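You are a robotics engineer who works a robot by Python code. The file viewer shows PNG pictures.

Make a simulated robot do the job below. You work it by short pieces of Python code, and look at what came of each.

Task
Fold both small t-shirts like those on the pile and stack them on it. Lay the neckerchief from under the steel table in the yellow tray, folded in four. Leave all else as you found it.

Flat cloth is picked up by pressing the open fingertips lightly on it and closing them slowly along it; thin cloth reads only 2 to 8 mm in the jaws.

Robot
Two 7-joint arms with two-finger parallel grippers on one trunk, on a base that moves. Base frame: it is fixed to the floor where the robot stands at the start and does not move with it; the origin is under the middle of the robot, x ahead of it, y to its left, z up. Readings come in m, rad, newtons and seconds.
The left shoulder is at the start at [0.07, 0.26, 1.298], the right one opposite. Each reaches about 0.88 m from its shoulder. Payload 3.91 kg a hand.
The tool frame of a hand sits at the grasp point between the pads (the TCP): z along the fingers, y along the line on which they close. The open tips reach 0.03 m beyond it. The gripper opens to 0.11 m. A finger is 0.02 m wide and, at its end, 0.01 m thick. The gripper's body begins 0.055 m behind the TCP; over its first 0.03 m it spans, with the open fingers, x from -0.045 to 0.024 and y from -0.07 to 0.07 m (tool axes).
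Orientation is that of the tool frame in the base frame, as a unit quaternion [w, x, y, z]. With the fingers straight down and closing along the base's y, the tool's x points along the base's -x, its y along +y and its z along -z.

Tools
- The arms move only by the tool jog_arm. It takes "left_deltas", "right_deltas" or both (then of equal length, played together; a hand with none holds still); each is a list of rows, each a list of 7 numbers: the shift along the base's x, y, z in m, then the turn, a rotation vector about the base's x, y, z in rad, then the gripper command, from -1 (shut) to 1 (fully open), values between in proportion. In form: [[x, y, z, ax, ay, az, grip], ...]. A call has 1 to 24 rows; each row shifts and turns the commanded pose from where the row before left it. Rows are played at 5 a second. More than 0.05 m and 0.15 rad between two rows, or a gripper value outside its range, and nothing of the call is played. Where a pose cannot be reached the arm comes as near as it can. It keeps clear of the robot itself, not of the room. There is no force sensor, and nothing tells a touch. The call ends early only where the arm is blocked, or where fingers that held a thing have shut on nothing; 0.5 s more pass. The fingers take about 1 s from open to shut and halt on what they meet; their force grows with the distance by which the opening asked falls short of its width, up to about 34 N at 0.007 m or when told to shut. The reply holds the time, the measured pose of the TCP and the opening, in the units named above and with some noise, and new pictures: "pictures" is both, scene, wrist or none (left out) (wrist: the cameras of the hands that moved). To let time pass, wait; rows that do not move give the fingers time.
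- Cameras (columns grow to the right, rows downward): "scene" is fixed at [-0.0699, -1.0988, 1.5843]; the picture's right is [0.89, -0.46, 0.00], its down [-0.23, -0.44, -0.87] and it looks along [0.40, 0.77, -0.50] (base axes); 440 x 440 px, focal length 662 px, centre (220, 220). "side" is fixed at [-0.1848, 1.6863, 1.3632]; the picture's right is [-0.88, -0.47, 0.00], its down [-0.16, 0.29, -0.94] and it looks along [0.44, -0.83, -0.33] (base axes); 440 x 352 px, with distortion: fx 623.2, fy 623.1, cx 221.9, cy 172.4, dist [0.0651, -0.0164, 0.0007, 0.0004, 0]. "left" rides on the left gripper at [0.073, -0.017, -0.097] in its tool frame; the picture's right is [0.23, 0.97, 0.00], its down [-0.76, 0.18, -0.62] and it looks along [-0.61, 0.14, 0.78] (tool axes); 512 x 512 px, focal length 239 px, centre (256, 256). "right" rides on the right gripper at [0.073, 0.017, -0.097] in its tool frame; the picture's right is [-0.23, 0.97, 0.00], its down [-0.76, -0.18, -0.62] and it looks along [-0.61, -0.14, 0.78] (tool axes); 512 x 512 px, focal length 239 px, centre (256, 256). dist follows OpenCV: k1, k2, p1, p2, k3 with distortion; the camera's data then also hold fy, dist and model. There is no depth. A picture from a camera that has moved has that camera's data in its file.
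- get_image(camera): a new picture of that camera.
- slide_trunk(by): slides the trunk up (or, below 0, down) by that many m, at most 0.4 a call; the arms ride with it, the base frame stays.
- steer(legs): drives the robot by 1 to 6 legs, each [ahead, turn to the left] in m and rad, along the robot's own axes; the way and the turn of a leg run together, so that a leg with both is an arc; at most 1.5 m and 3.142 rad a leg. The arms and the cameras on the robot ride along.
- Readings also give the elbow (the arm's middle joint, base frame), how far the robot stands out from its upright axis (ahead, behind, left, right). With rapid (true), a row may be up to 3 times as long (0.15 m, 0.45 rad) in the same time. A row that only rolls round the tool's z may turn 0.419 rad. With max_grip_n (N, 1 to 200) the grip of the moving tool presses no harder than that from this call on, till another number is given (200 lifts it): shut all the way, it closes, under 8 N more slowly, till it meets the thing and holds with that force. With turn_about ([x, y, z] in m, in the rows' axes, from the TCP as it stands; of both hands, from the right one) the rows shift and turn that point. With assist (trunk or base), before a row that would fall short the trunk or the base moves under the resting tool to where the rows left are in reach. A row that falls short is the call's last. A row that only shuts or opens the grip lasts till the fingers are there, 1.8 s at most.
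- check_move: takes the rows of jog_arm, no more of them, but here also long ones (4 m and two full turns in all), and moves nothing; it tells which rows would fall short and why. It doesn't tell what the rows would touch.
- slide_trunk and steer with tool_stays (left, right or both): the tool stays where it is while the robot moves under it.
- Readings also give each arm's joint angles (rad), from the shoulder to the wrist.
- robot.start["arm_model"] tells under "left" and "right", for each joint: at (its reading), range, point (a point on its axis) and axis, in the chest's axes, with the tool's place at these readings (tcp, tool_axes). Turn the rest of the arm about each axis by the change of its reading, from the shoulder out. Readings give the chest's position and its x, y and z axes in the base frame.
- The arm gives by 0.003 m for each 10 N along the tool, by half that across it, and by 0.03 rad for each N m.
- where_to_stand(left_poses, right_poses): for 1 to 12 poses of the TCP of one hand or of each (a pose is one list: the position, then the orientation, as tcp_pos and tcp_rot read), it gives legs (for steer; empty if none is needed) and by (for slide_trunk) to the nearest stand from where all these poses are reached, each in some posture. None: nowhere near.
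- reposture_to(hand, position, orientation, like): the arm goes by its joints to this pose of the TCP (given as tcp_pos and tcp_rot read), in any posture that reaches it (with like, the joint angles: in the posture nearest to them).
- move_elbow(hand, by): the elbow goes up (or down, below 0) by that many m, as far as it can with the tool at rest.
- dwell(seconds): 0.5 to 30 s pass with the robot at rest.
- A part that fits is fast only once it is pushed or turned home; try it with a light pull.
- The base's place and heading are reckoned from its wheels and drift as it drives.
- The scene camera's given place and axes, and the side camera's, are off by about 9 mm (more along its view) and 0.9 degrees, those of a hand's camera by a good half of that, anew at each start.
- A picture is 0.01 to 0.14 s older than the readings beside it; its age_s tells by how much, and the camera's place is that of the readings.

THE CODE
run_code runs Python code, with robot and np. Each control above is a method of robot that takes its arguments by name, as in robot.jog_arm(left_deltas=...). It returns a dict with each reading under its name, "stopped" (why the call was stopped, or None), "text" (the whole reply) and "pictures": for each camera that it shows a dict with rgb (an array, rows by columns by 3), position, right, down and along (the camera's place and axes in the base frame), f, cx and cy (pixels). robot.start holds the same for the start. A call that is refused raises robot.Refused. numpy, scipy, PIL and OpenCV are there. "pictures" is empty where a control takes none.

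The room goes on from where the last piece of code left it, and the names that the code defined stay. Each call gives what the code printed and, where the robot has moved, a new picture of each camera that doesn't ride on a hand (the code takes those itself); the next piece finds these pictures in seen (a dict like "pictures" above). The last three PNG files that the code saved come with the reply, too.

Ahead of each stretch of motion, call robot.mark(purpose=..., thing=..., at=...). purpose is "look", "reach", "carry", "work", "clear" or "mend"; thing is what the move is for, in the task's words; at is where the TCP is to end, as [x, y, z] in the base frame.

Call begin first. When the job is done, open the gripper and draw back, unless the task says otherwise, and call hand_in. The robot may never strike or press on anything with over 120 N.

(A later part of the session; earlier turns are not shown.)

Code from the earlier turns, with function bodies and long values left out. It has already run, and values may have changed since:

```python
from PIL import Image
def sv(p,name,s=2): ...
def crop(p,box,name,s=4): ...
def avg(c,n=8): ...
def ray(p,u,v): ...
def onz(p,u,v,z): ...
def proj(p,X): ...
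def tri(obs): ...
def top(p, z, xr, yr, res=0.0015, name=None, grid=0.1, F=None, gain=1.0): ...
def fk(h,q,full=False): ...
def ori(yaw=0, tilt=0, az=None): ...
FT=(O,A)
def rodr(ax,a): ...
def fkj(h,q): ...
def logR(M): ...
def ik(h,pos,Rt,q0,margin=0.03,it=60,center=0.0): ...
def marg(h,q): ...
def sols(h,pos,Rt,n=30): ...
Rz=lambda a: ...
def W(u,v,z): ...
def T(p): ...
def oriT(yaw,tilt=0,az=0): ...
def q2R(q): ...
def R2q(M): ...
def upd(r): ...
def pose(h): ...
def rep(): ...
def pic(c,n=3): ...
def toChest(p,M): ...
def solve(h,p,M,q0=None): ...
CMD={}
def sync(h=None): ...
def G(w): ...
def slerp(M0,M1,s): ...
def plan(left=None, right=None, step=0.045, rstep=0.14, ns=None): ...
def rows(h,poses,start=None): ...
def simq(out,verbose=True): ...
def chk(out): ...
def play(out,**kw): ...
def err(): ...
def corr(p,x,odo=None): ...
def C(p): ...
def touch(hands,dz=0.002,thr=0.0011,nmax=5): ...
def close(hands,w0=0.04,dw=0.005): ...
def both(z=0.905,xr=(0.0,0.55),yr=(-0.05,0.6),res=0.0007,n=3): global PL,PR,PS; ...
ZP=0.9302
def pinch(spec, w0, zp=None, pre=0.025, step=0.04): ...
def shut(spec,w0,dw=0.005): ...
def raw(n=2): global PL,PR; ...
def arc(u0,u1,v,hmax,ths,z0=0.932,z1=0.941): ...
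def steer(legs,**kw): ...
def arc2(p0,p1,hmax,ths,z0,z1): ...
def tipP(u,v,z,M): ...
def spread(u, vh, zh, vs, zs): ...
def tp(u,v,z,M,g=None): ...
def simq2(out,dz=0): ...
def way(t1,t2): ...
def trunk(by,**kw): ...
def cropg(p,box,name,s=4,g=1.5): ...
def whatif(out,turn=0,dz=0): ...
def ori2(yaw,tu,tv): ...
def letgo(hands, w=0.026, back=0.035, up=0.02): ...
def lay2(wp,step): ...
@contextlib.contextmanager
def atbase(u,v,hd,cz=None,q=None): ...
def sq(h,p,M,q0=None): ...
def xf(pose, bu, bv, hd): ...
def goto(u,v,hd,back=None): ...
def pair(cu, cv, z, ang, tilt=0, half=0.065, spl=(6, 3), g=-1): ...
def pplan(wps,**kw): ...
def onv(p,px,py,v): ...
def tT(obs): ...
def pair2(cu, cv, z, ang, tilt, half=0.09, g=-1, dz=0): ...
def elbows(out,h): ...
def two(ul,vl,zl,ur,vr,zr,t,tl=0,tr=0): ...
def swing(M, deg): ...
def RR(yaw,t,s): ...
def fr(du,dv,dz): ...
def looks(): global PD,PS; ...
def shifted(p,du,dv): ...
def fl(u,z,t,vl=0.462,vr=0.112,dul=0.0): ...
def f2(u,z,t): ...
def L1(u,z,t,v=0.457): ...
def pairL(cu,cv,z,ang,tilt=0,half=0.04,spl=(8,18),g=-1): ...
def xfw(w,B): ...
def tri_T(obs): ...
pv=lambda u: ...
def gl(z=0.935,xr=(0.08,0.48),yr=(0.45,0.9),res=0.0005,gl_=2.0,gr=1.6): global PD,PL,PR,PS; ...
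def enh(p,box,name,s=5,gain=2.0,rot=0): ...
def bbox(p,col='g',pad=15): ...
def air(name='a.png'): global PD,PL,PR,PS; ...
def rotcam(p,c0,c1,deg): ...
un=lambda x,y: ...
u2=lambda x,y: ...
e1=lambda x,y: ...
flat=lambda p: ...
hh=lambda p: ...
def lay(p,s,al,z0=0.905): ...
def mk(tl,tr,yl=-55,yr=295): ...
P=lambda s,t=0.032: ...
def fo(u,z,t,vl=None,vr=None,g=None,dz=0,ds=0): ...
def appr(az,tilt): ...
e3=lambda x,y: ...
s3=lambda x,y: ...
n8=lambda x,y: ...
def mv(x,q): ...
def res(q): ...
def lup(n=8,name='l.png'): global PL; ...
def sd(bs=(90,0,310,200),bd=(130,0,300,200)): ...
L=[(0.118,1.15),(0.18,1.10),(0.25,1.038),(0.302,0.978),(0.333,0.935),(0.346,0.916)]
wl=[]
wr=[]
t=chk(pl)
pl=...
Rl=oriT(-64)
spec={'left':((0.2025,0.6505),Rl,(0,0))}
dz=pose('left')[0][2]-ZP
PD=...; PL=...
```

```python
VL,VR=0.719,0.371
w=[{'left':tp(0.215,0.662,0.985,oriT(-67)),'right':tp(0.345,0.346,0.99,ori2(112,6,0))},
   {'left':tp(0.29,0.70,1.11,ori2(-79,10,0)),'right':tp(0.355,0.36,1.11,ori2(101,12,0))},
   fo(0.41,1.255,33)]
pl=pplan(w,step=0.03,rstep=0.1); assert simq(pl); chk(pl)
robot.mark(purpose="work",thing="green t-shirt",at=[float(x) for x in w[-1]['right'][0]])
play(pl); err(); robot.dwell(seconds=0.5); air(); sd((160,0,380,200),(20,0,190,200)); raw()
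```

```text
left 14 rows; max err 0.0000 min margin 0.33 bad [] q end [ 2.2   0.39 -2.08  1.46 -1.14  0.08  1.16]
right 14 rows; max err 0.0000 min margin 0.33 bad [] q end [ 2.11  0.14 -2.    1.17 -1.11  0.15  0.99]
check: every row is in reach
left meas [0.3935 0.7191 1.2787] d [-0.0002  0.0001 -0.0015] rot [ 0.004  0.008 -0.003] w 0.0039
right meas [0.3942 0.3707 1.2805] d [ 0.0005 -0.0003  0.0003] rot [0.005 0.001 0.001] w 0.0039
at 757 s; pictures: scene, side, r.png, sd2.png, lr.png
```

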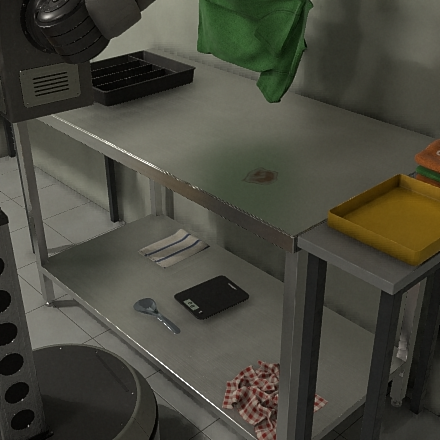

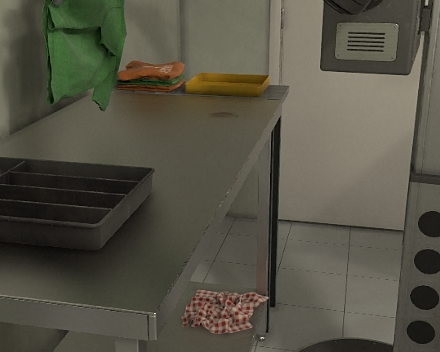

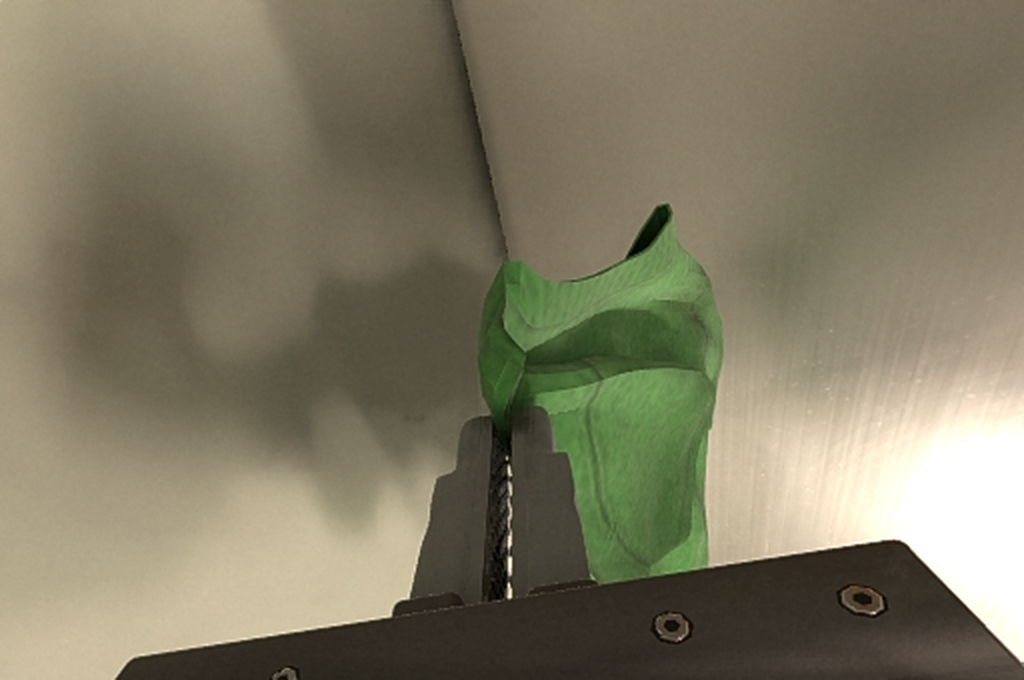

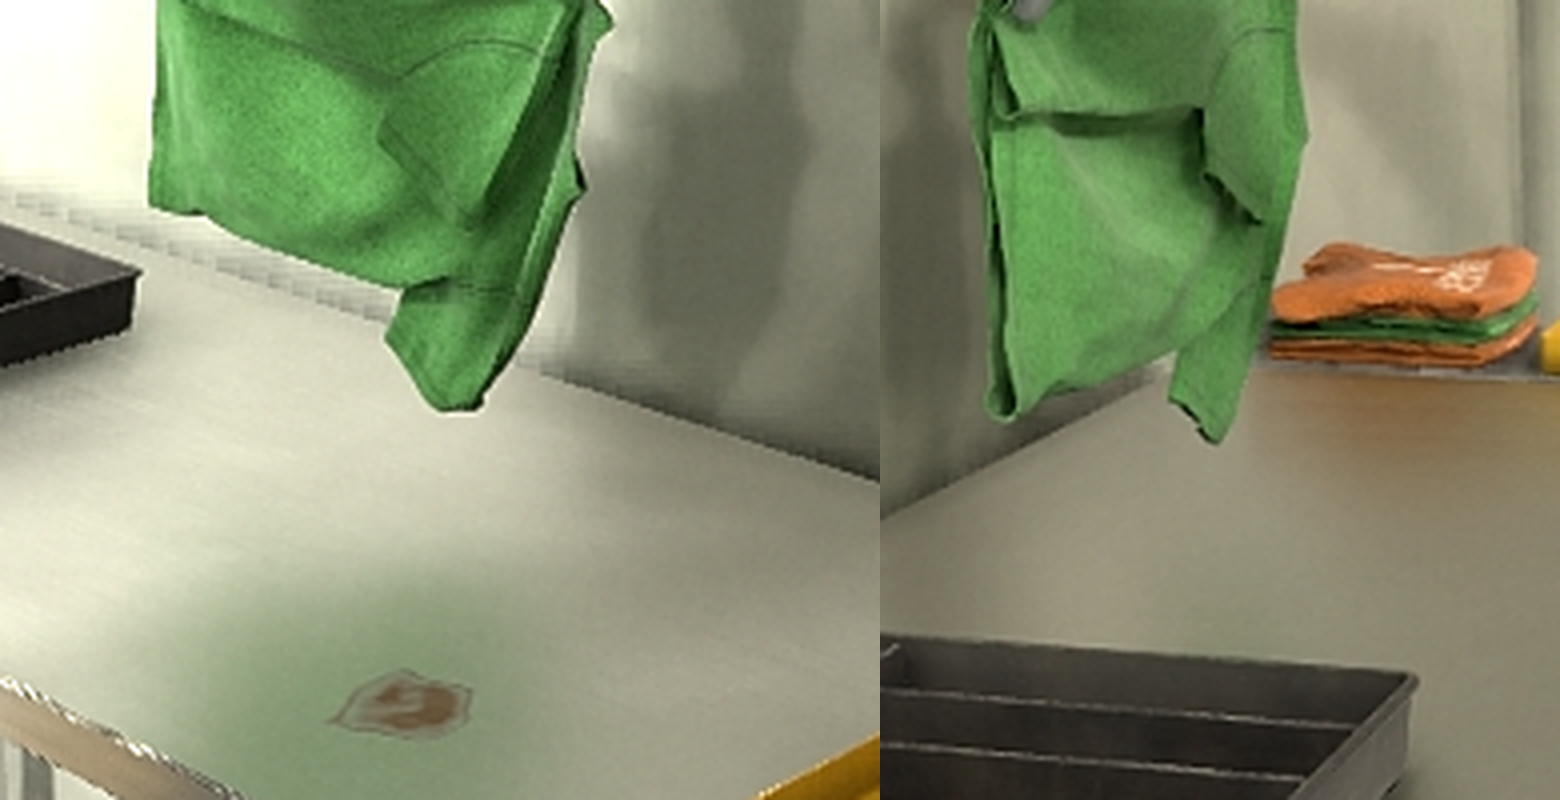

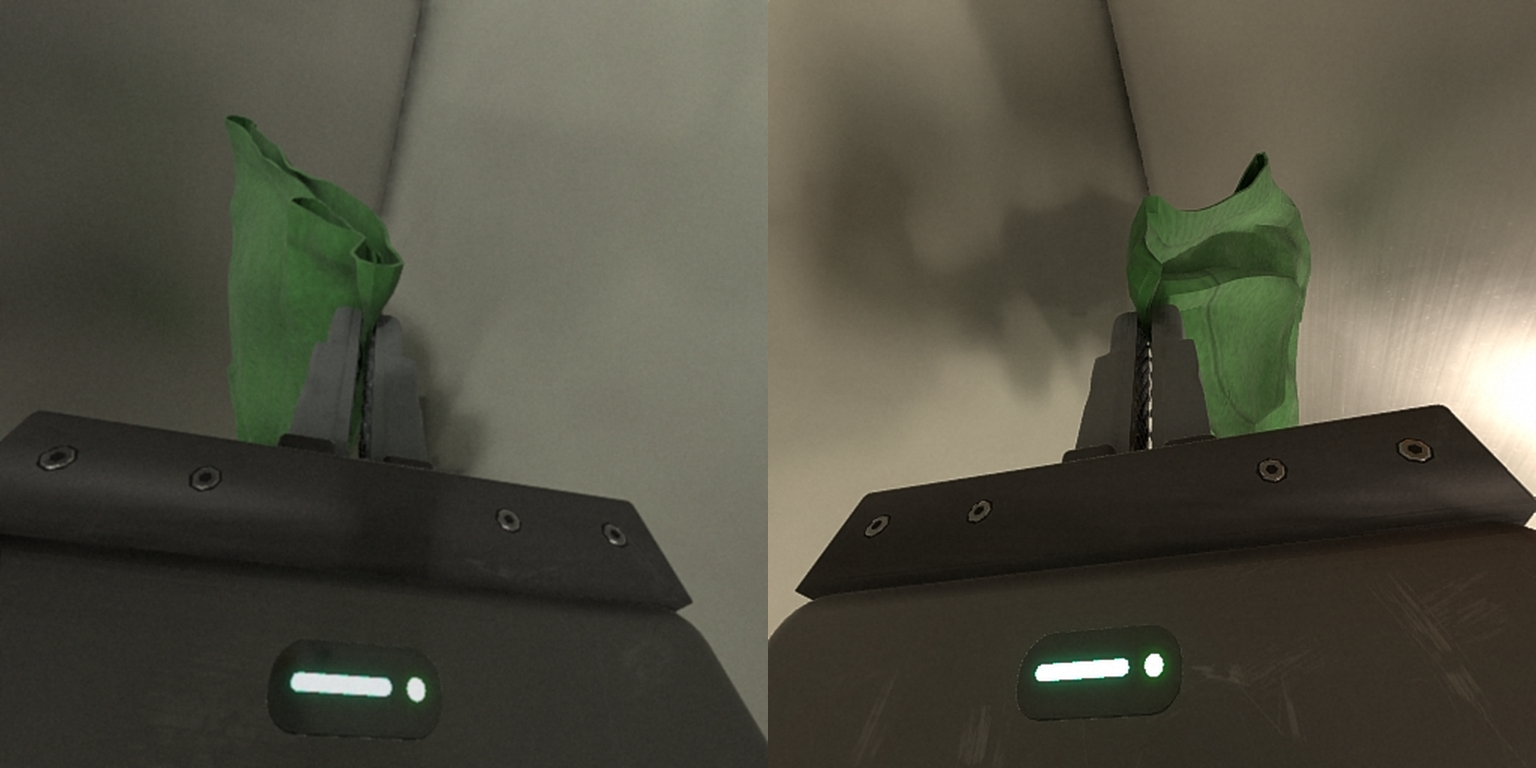

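```python
L=[(0.525,1.225,52),(0.495,1.155,47),(0.40,1.06,38),(0.318,0.985,30),(0.288,0.962,28),(0.245,0.938,26),(0.212,0.914,25)]
w=[fo(u,z,t) for u,z,t in L]
pl=pplan(w,step=[0.03,0.03,0.028,0.025,0.02,0.018,0.015],rstep=0.1); assert simq(pl); t=chk(pl); assert 'every' in t
robot.mark(purpose="work",thing="green t-shirt",at=[float(x) for x in w[-1]['right'][0]])
play(pl); err(); both(0.908,(0.05,0.6),(0.25,0.85),0.0006); PD=C(pic('side',8)); crop({'rgb':np.clip(PD['rgb']*1.9,0,255).astype(np.uint8)},(30,90,230,190),'d.png',6); raw()
```

```text
left 25 rows; max err 0.0000 min margin 0.34 bad [] q end [ 1.58  0.48 -2.11  2.07 -1.13 -0.67  1.65]
right 25 rows; max err 0.0000 min margin 0.38 bad [] q end [ 1.54  0.33 -2.    1.89 -1.09 -0.6   1.4 ]
check: every row is in reach
left meas [0.2001 0.7187 0.94  ] d [ 0.0008 -0.0003 -0.0012] rot [-0.003  0.006  0.002] w 0.0039
right meas [0.2001 0.3705 0.9416] d [ 0.0008 -0.0005  0.0004] rot [ 0.004 -0.002  0.002] w 0.0039
at 765 s; pictures: scene, side, s.png, d.png, lr.png
```

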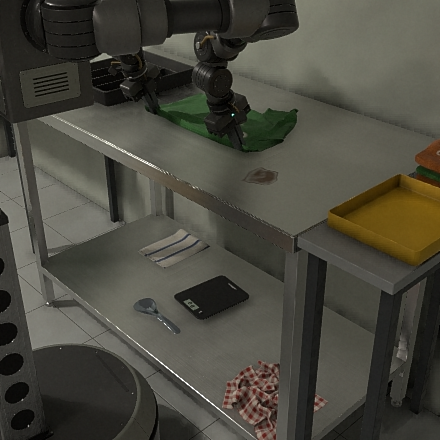

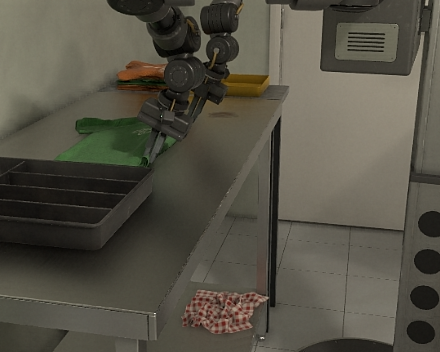

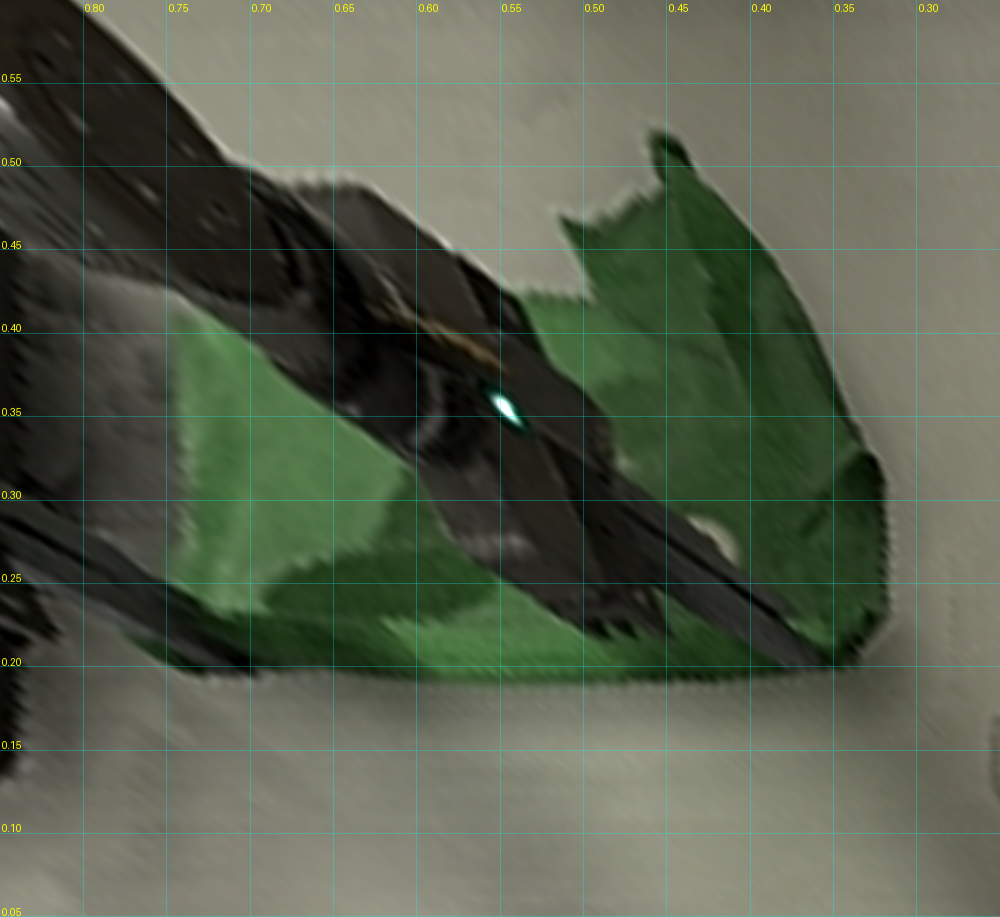

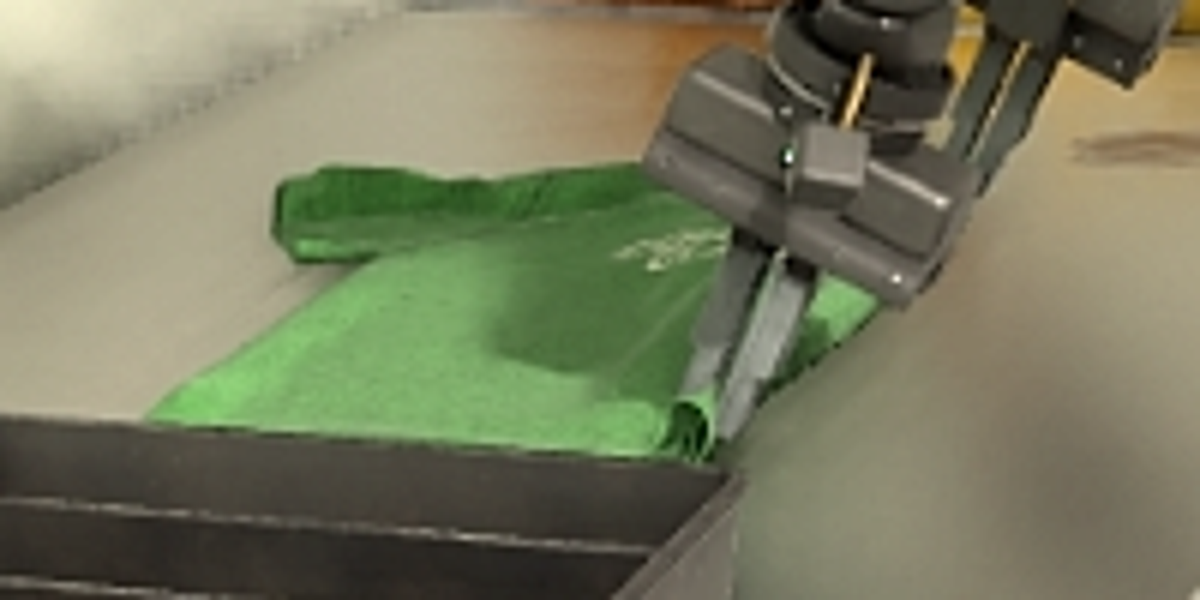

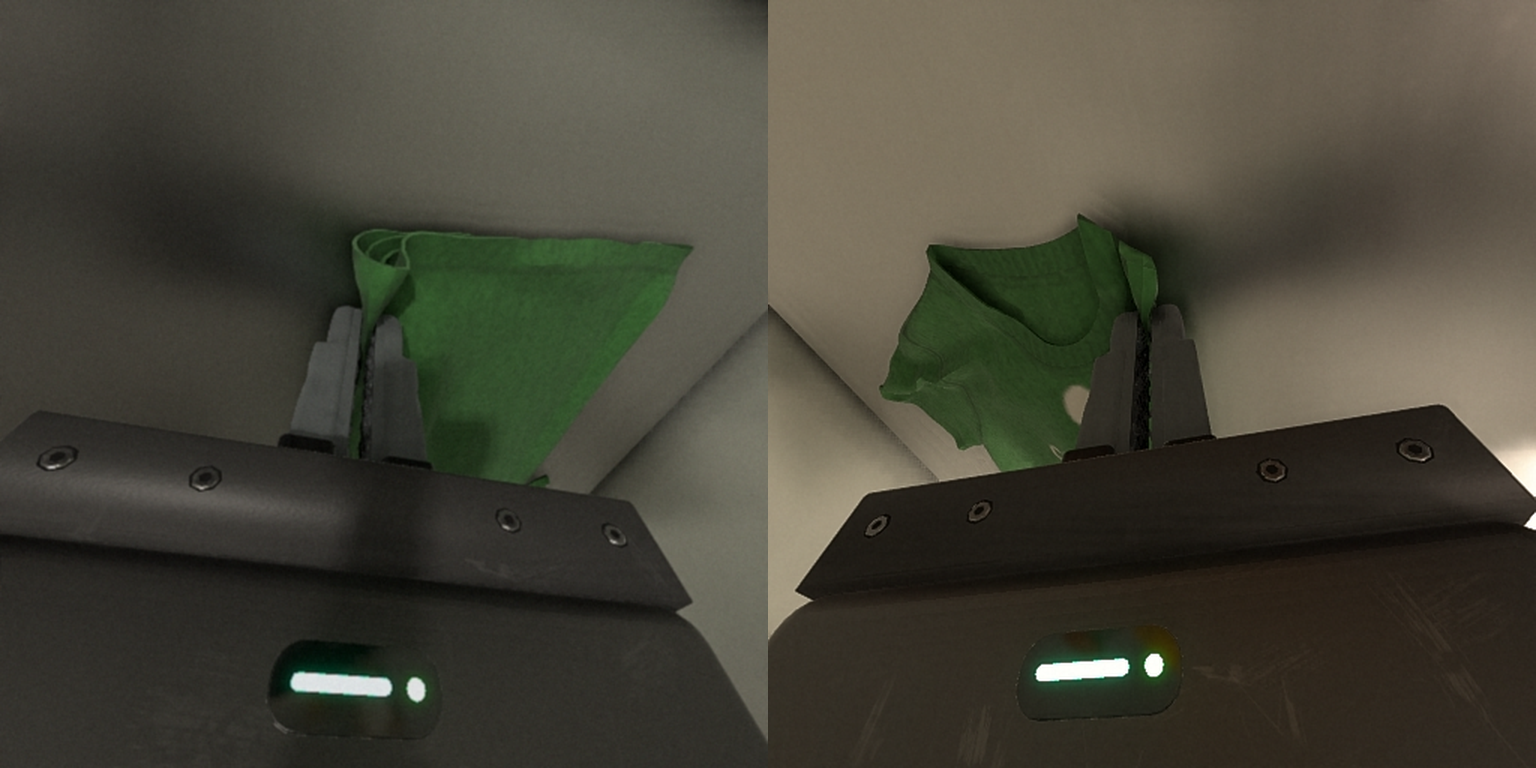

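```python
robot.mark(purpose="clear",thing="green t-shirt",at=[float(x) for x in W(0.18,0.371,0.99)])
kw={}
for h in('left','right'):
    p,M,g=CMD[h]; kw[h]=[(p+[0,0,0.002],None,G(0.028)),(None,None,None),(p-M[:,2]*0.045,None,None)]
pl=plan(**kw,ns=[2,1,3]); play(pl)
robot.mark(purpose="reach",thing="green t-shirt",at=[float(x) for x in W(0.345,0.375,0.93)])
pl=plan(left=[(W(0.25,0.715,1.03),ori2(-90,12,0),None),(W(0.335,0.712,1.04),oriT(-90),G(0.05))],right=[(W(0.25,0.373,1.03),ori2(90,12,0),None),(W(0.335,0.378,1.04),oriT(90),G(0.045))],step=0.035); assert simq(pl); play(pl); err()
PL=C(pic('left',8)); PR=C(pic('right',8)); PS=C(pic('scene',6))
top(PL,0.906,(0.13,0.56),(0.45,0.82),res=0.00045,F=FT,grid=0.05,name='l.png',gain=2.0); top(PR,0.908,(0.13,0.56),(0.27,0.64),res=0.00045,F=FT,grid=0.05,name='r.png',gain=1.6)
PD=C(pic('side',8)); im=Image.new('RGB',(1200,1250)); a=Image.fromarray(np.clip(PD['rgb']*1.9,0,255).astype(np.uint8)).crop((30,100,230,185)).resize((1200,510),Image.LANCZOS); b=Image.fromarray(np.clip(PS['rgb']*2.2,0,255).astype(np.uint8)).crop((130,60,330,183)).resize((1200,738),Image.LANCZOS); im.paste(a,(0,0)); im.paste(b,(0,512)); im.save('sd.png')
```

```text
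left 6 rows; max err 0.0000 min margin 0.33 bad [] q end [ 1.8   0.29 -2.16  1.25 -1.14  0.37  1.08]
right 6 rows; max err 0.0000 min margin 0.32 bad [] q end [ 1.75 -0.05 -2.24  0.86 -1.14  0.56  0.87]
left meas [0.3356 0.7131 1.0379] d [ 0.0006  0.0011 -0.0021] rot [-0.005  0.004 -0.001] w 0.0501
right meas [0.3365 0.3788 1.0395] d [ 0.0015  0.0008 -0.0005] rot [ 0.002 -0.001  0.003] w 0.0448
at 769 s; pictures: scene, side, l.png, r.png, sd.png
```

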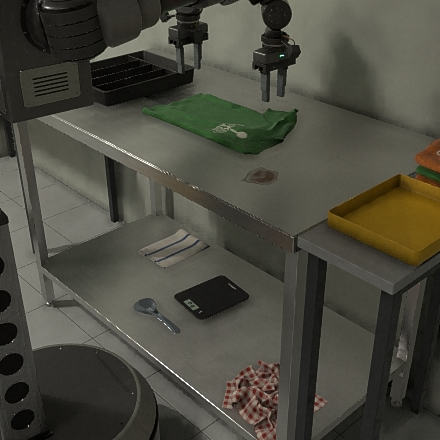

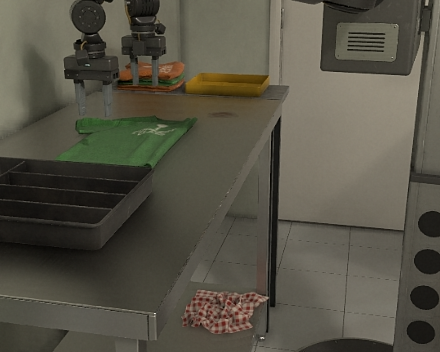

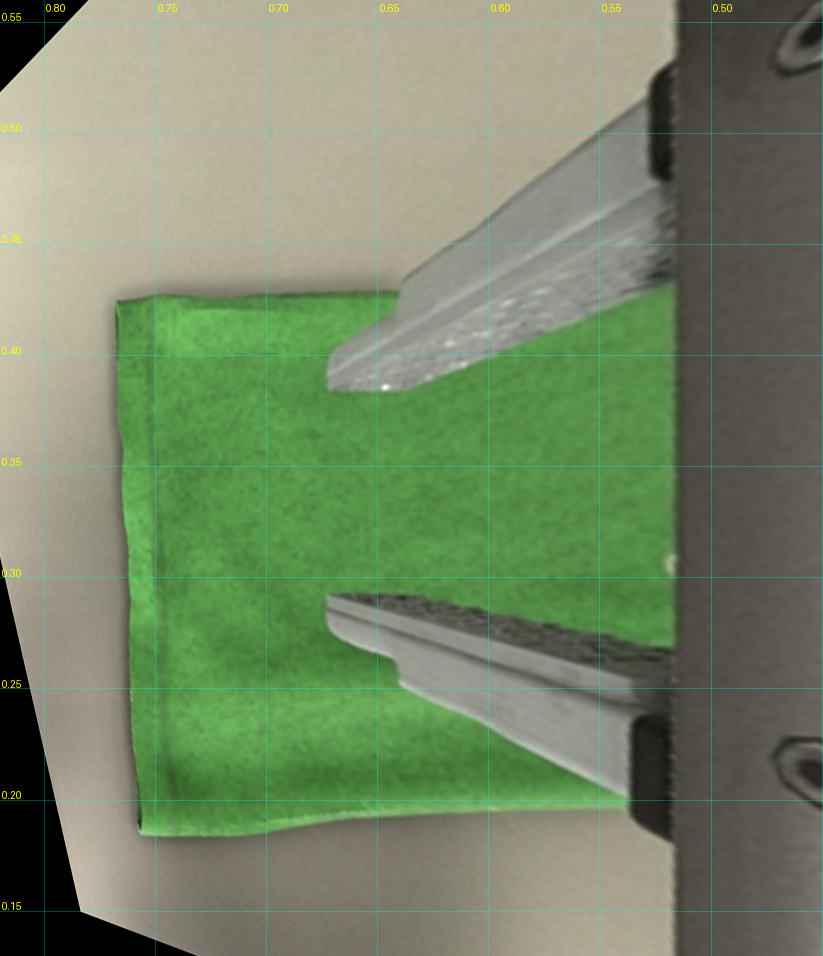

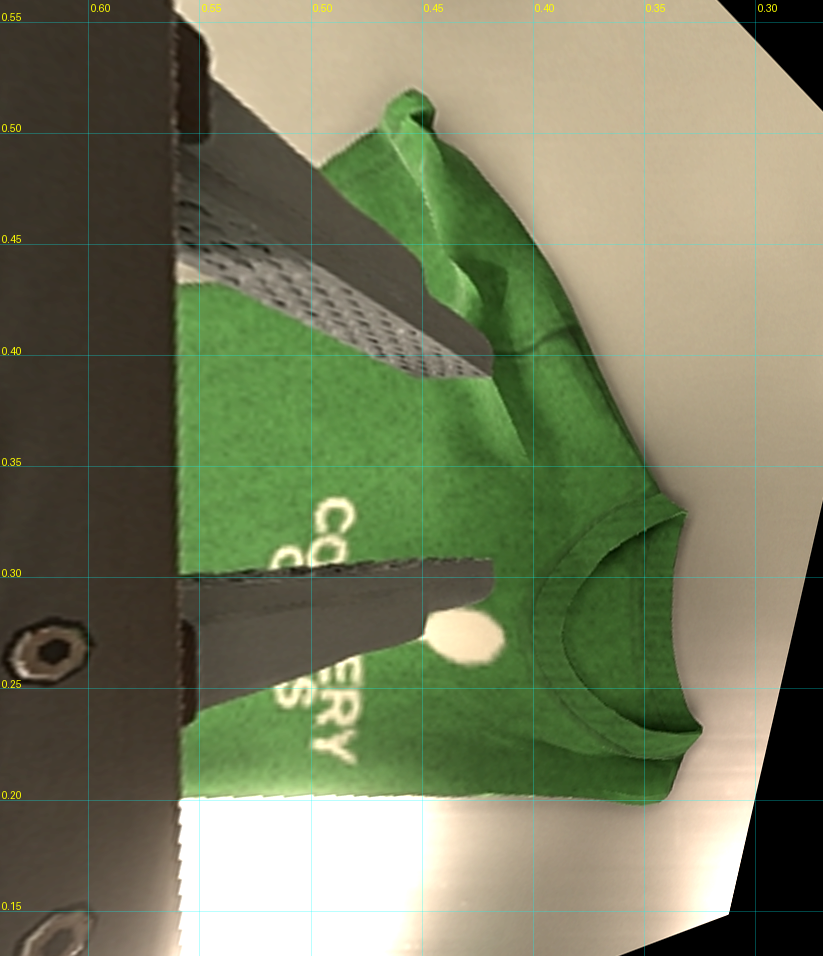

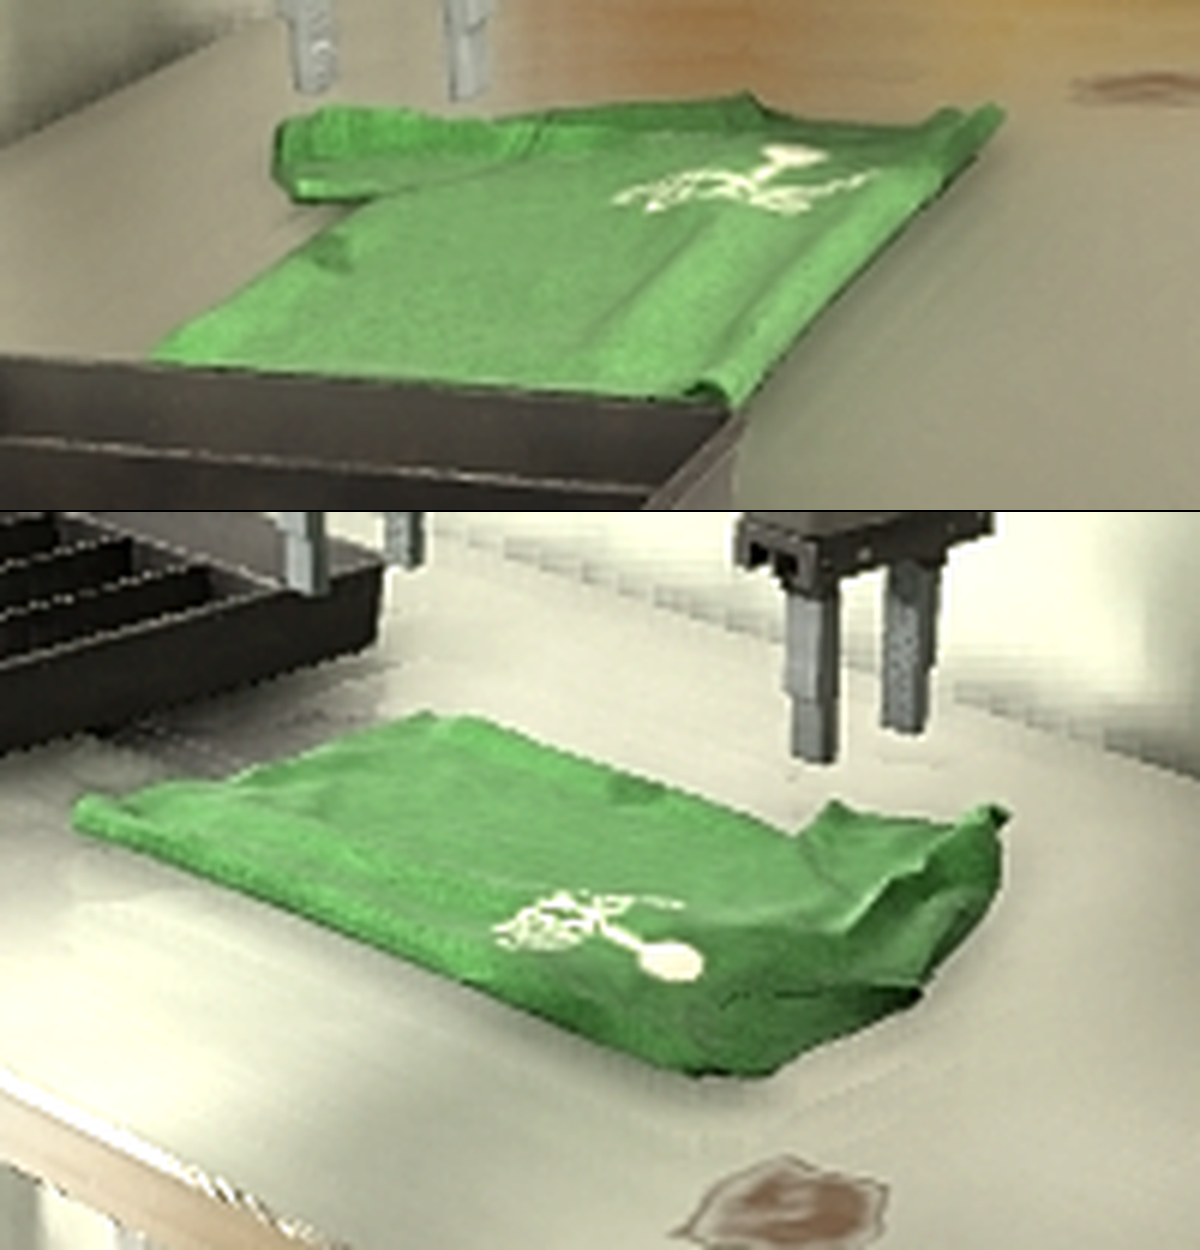

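```python
VL,VR=0.727,0.386
pl=plan(left=[(W(0.351,VL,ZP+0.025),oriT(-90),G(0.05)),(W(0.351,VL,ZP+0.005),None,None),(W(0.351,VL,ZP),None,None),(None,None,None)],
        right=[(W(0.351,VR,ZP+0.025),oriT(90),G(0.044)),(W(0.351,VR,ZP+0.005),None,None),(W(0.351,VR,ZP),None,None),(None,None,None)],step=[0.04,0.012,0.005,1])
assert simq(pl); play(pl); err(); raw(); Image.open('lr.png').save('lr0.png')
dz=[pose(h)[0][2]-ZP for h in('left','right')]; print(dz)
if max(dz)<0.003 and min(dz)>0.0012:
    n=7; out={h:[(CMD[h][0],CMD[h][1],G(w)) for w in list(np.linspace(w0,0.013,n+1)[1:])+[0,0]] for h,w0 in(('left',0.05),('right',0.044))}
    play(out); err(); raw()
```

```text
left 7 rows; max err 0.0000 min margin 0.33 bad [] q end [ 1.54  0.26 -2.06  0.97 -1.13  0.25  0.87]
right 7 rows; max err 0.0000 min margin 0.03 bad [] q end [ 1.51 -0.2  -2.54  0.52 -0.9   0.74  0.92]
left meas [0.3521 0.7274 0.9321] d [0.0011 0.0004 0.0019] rot [-0.003 -0.    -0.001] w 0.0501
right meas [0.3528 0.3863 0.9324] d [0.0018 0.0003 0.0022] rot [ 0.002 -0.001  0.003] w 0.0437
[np.float64(0.0019000000000000128), np.float64(0.0021999999999999797)]
left meas [0.3519 0.7267 0.9322] d [ 0.0009 -0.0003  0.002 ] rot [ 0.004 -0.005 -0.004] w 0.0039
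right meas [0.3524 0.3865 0.9324] d [0.0014 0.0005 0.0022] rot [ 0.003 -0.002 -0.001] w 0.0045
at 779 s; pictures: scene, side, lr0.png, lr.png
```

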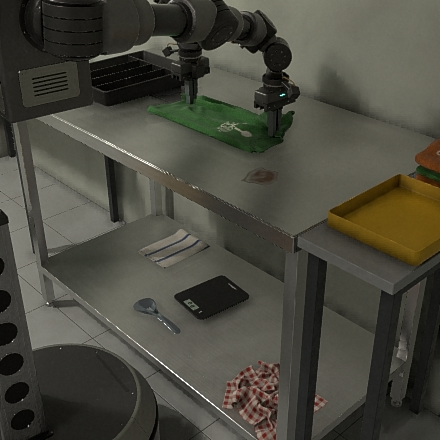

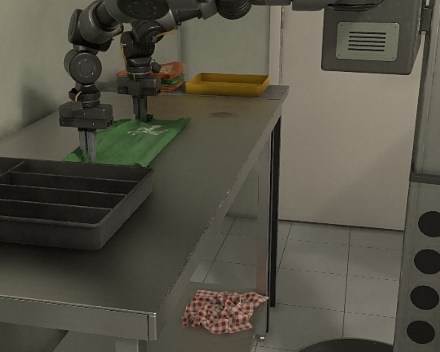

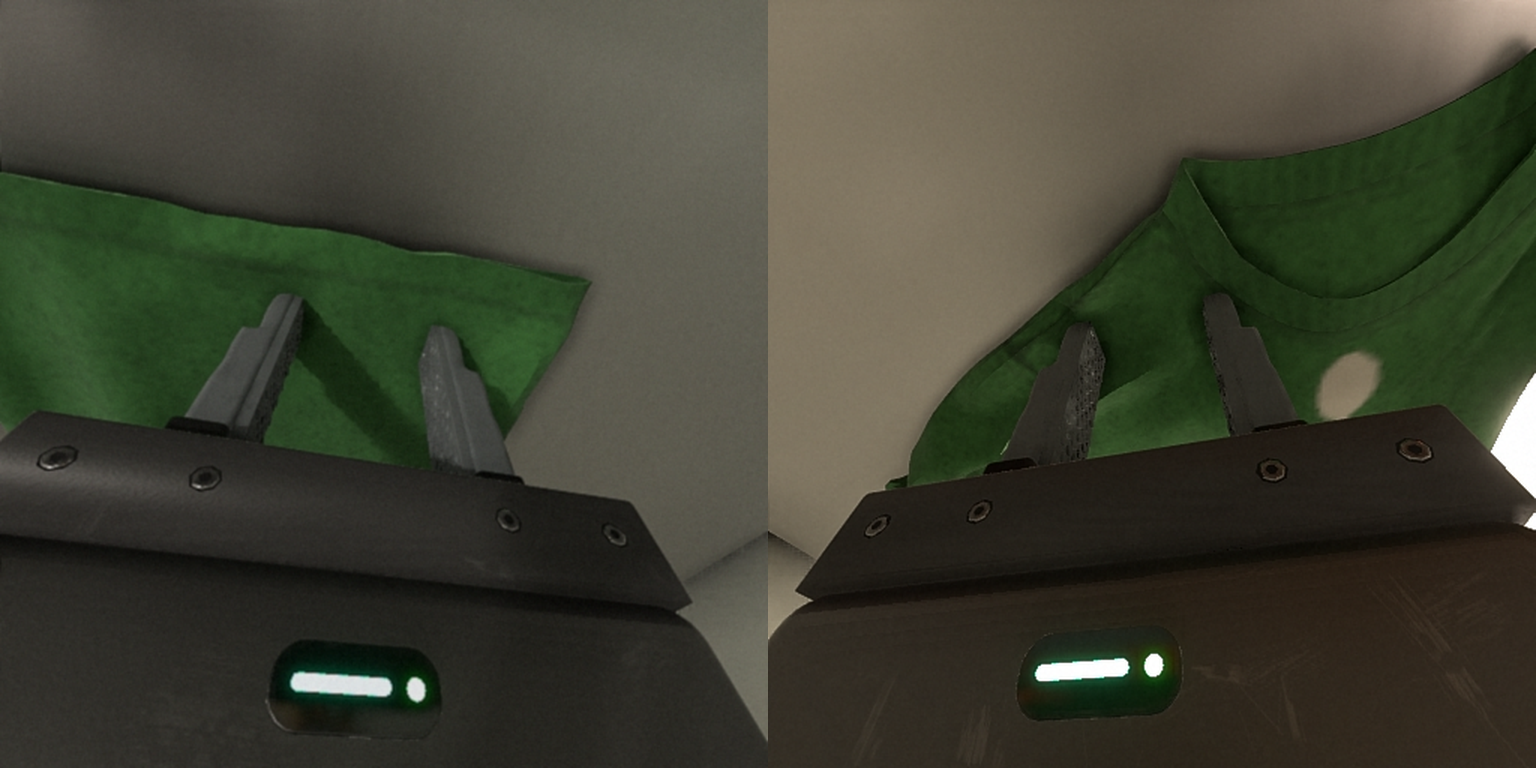

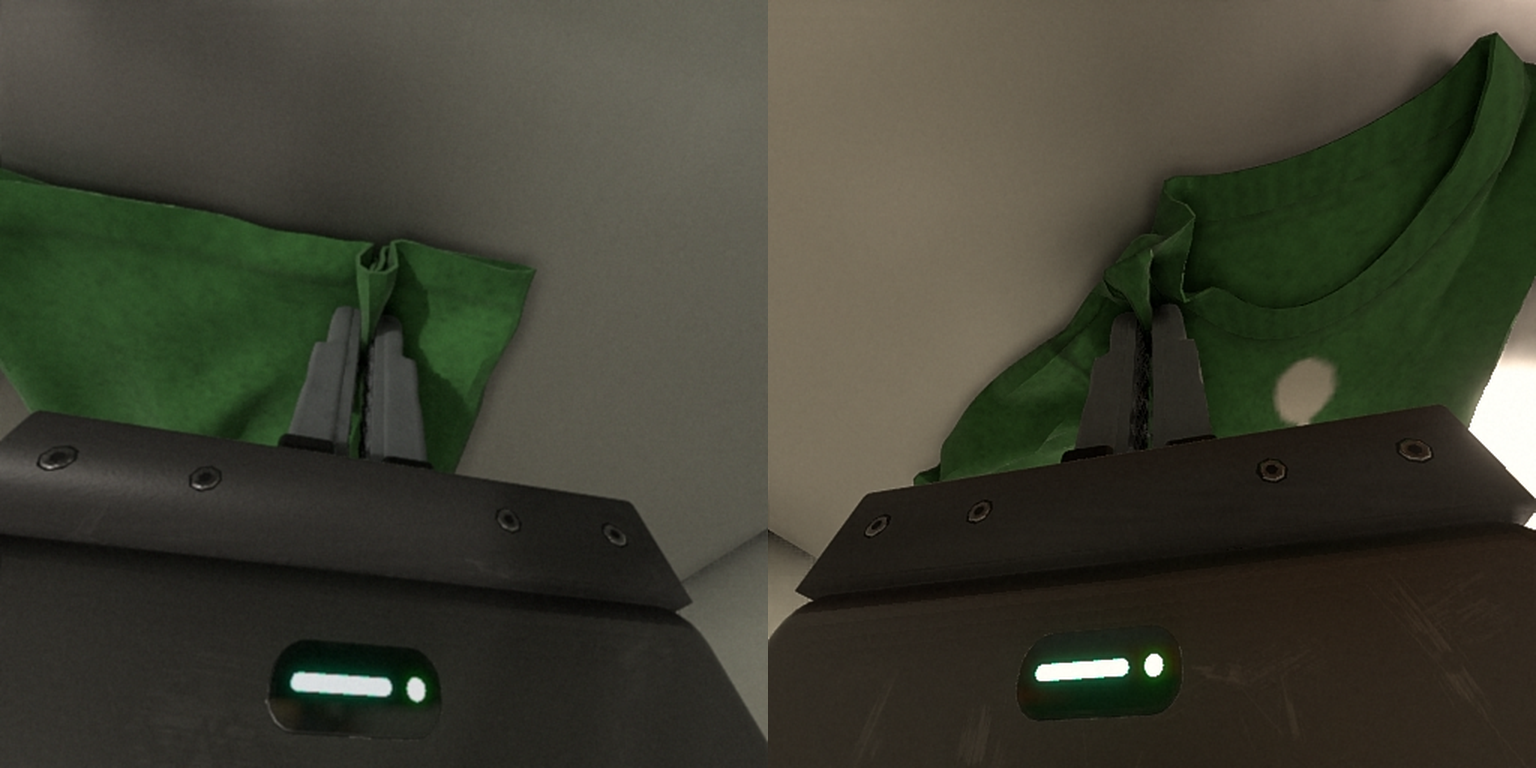

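```python
rep(); VL,VR=0.729,0.384
L=[(0.345,0.94,0),(0.32,0.99,-2),(0.275,1.03,-7),(0.222,1.048,-12)]
w=[fo(u,z,t) for u,z,t in L]
L2=[(0.252,1.022,-14),(0.30,0.97,-9),(0.336,0.938,-1),(0.366,0.914,4)]
pl=pplan(w+[fo(*x) for x in L2],step=0.02,rstep=0.1); print(simq(pl)); t=chk(pl)
pl=pplan(w,step=0.02,rstep=0.1); assert simq(pl)
robot.mark(purpose="work",thing="green t-shirt",at=[float(x) for x in w[-1]['right'][0]])
play(pl); err(); air(); sd((120,30,340,200),(70,30,240,200)); raw()
```

```text
t 779.1 base T [-0.312  0.554] hd -0.098 chest z 1.312
left [0.3519 0.7267 0.9322] w 0.0039 q [ 1.57  0.24 -2.17  1.   -1.05  0.31  0.94] elb [0.16 0.84 1.3 ]
right [0.3524 0.3865 0.9324] w 0.0045 q [ 1.48 -0.22 -2.53  0.42 -0.95  0.77  0.86] elb [0.1  0.35 1.25]
left 24 rows; max err 0.0000 min margin 0.31 bad [] q end [ 1.56  0.29 -2.04  1.01 -1.11  0.18  0.88]
right 24 rows; max err 0.0000 min margin 0.08 bad [] q end [ 1.52 -0.18 -2.43  0.52 -0.95  0.63  0.86]
True
check: every row is in reach
left 12 rows; max err 0.0000 min margin 0.33 bad [] q end [ 1.96  0.4  -2.21  1.65 -1.13  0.53  1.28]
right 12 rows; max err 0.0000 min margin 0.08 bad [] q end [ 1.92  0.08 -2.22  1.36 -1.12  0.66  1.15]
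left meas [0.2281 0.7288 1.0764] d [-0.0002 -0.0002 -0.0009] rot [-0.002  0.     0.001] w 0.0039
right meas [0.2286 0.3835 1.078 ] d [ 0.0004 -0.0005  0.0007] rot [ 0.003  0.001 -0.001] w 0.0042
at 783 s; pictures: scene, side, r.png, sd2.png, lr.png
```

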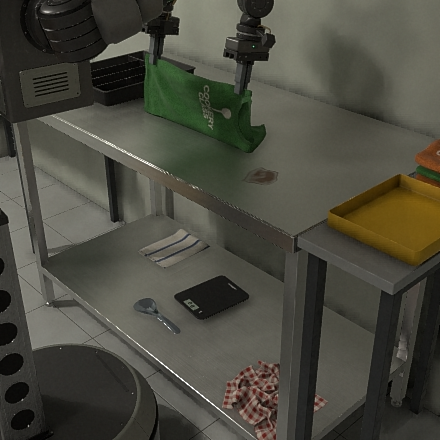

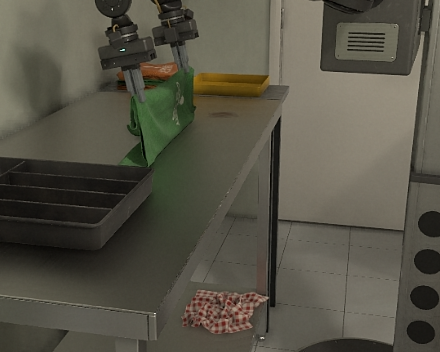

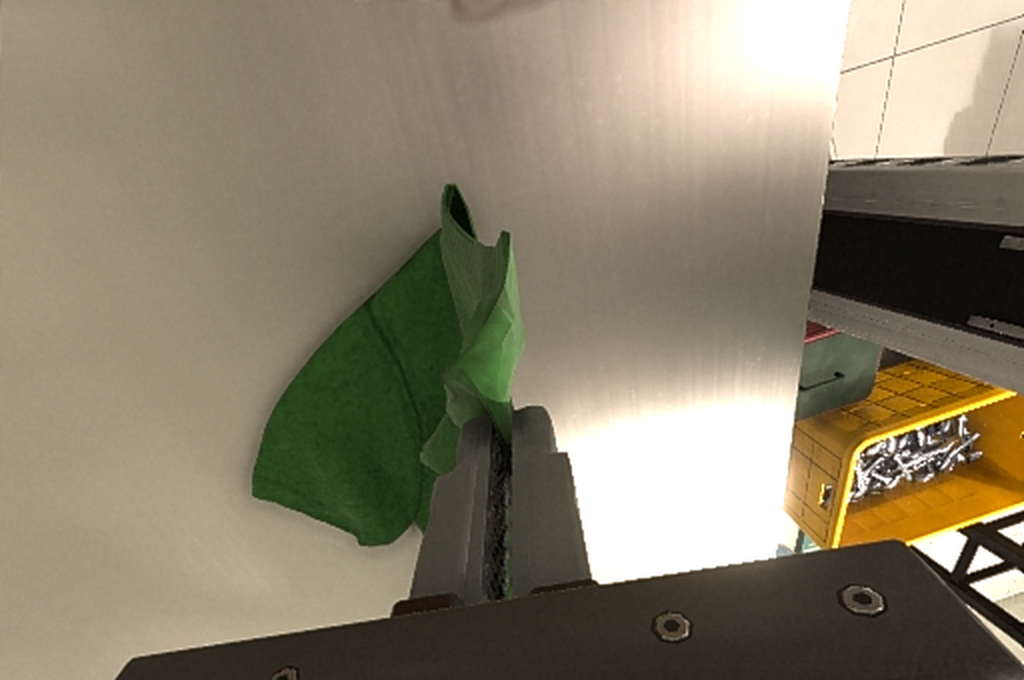

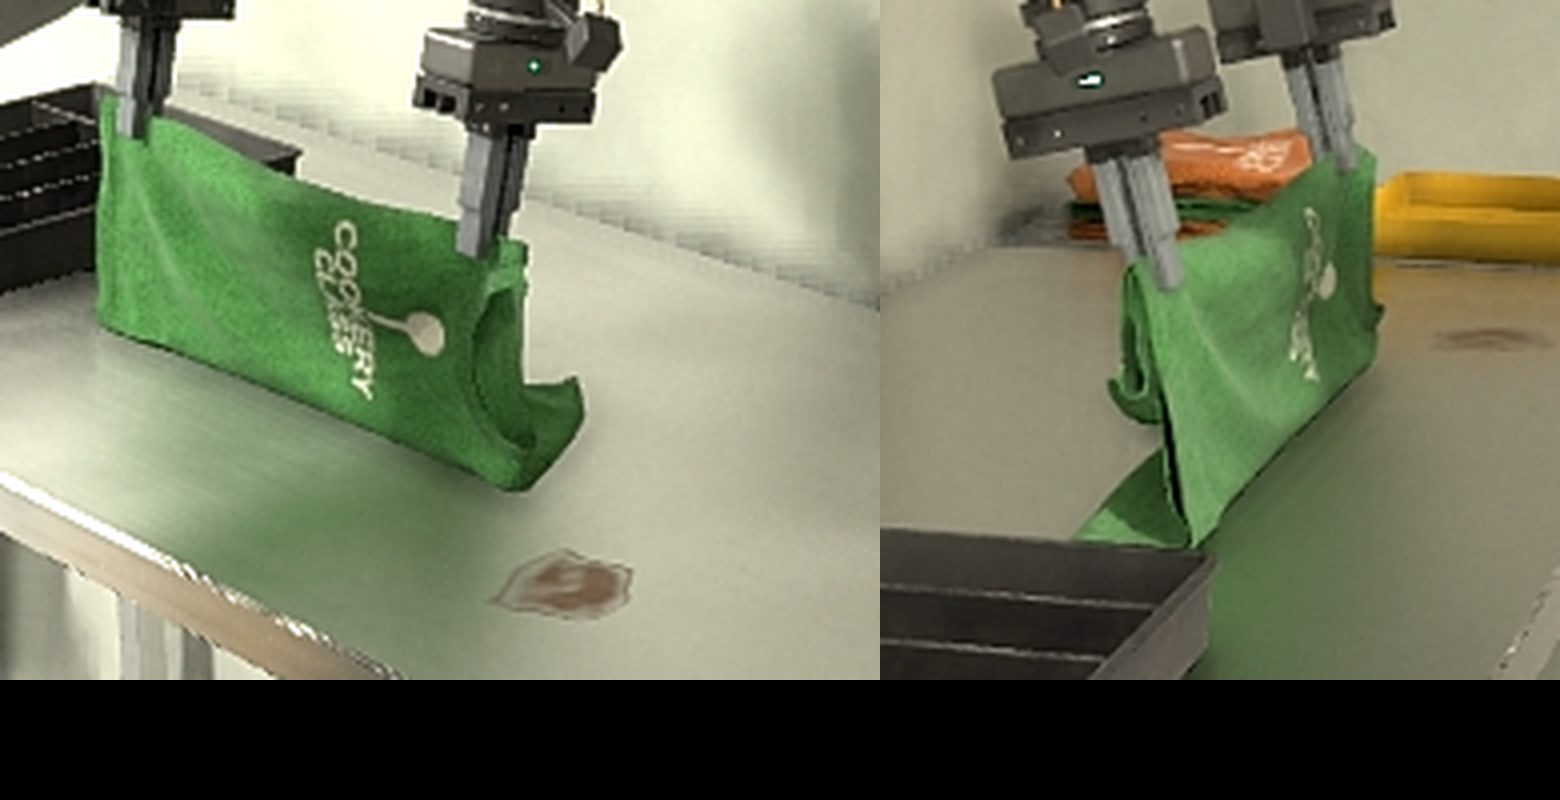

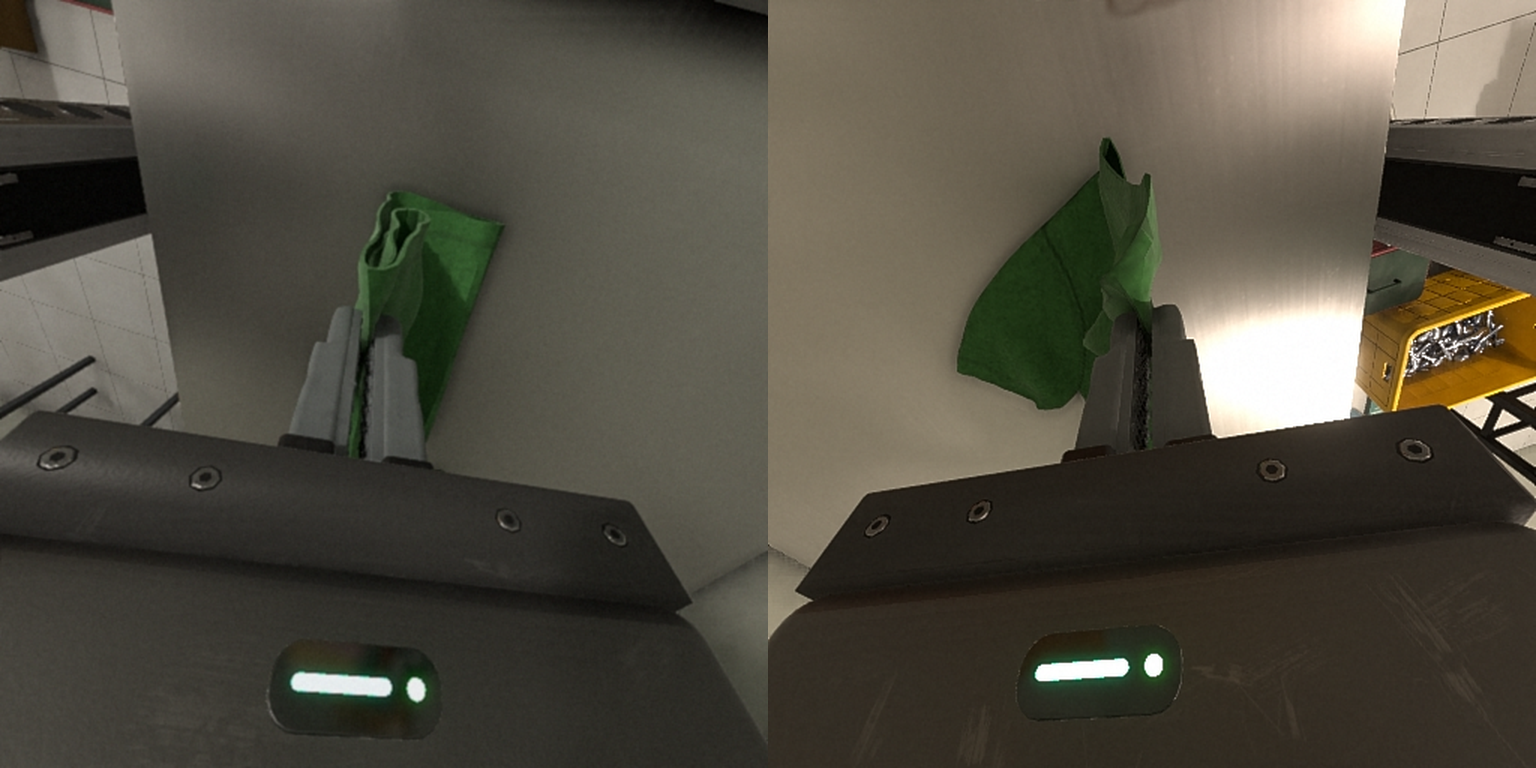

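```python
top(PR,0.904,(0.13,0.45),(0.27,0.6),res=0.0004,F=FT,grid=0.05,name='r.png',gain=1.8); top(PL,0.904,(0.13,0.45),(0.5,0.83),res=0.0004,F=FT,grid=0.05,name='l.png',gain=2.0)
print('far cuff',tT([(PR,420/2,460/2),(PD,70+(1110-880)/4,30+385/4)]))
```

```text
far cuff (array([0.31 , 0.475, 0.908]), [0.0431, 0.0431])
at 783 s; pictures: r.png, l.png
```

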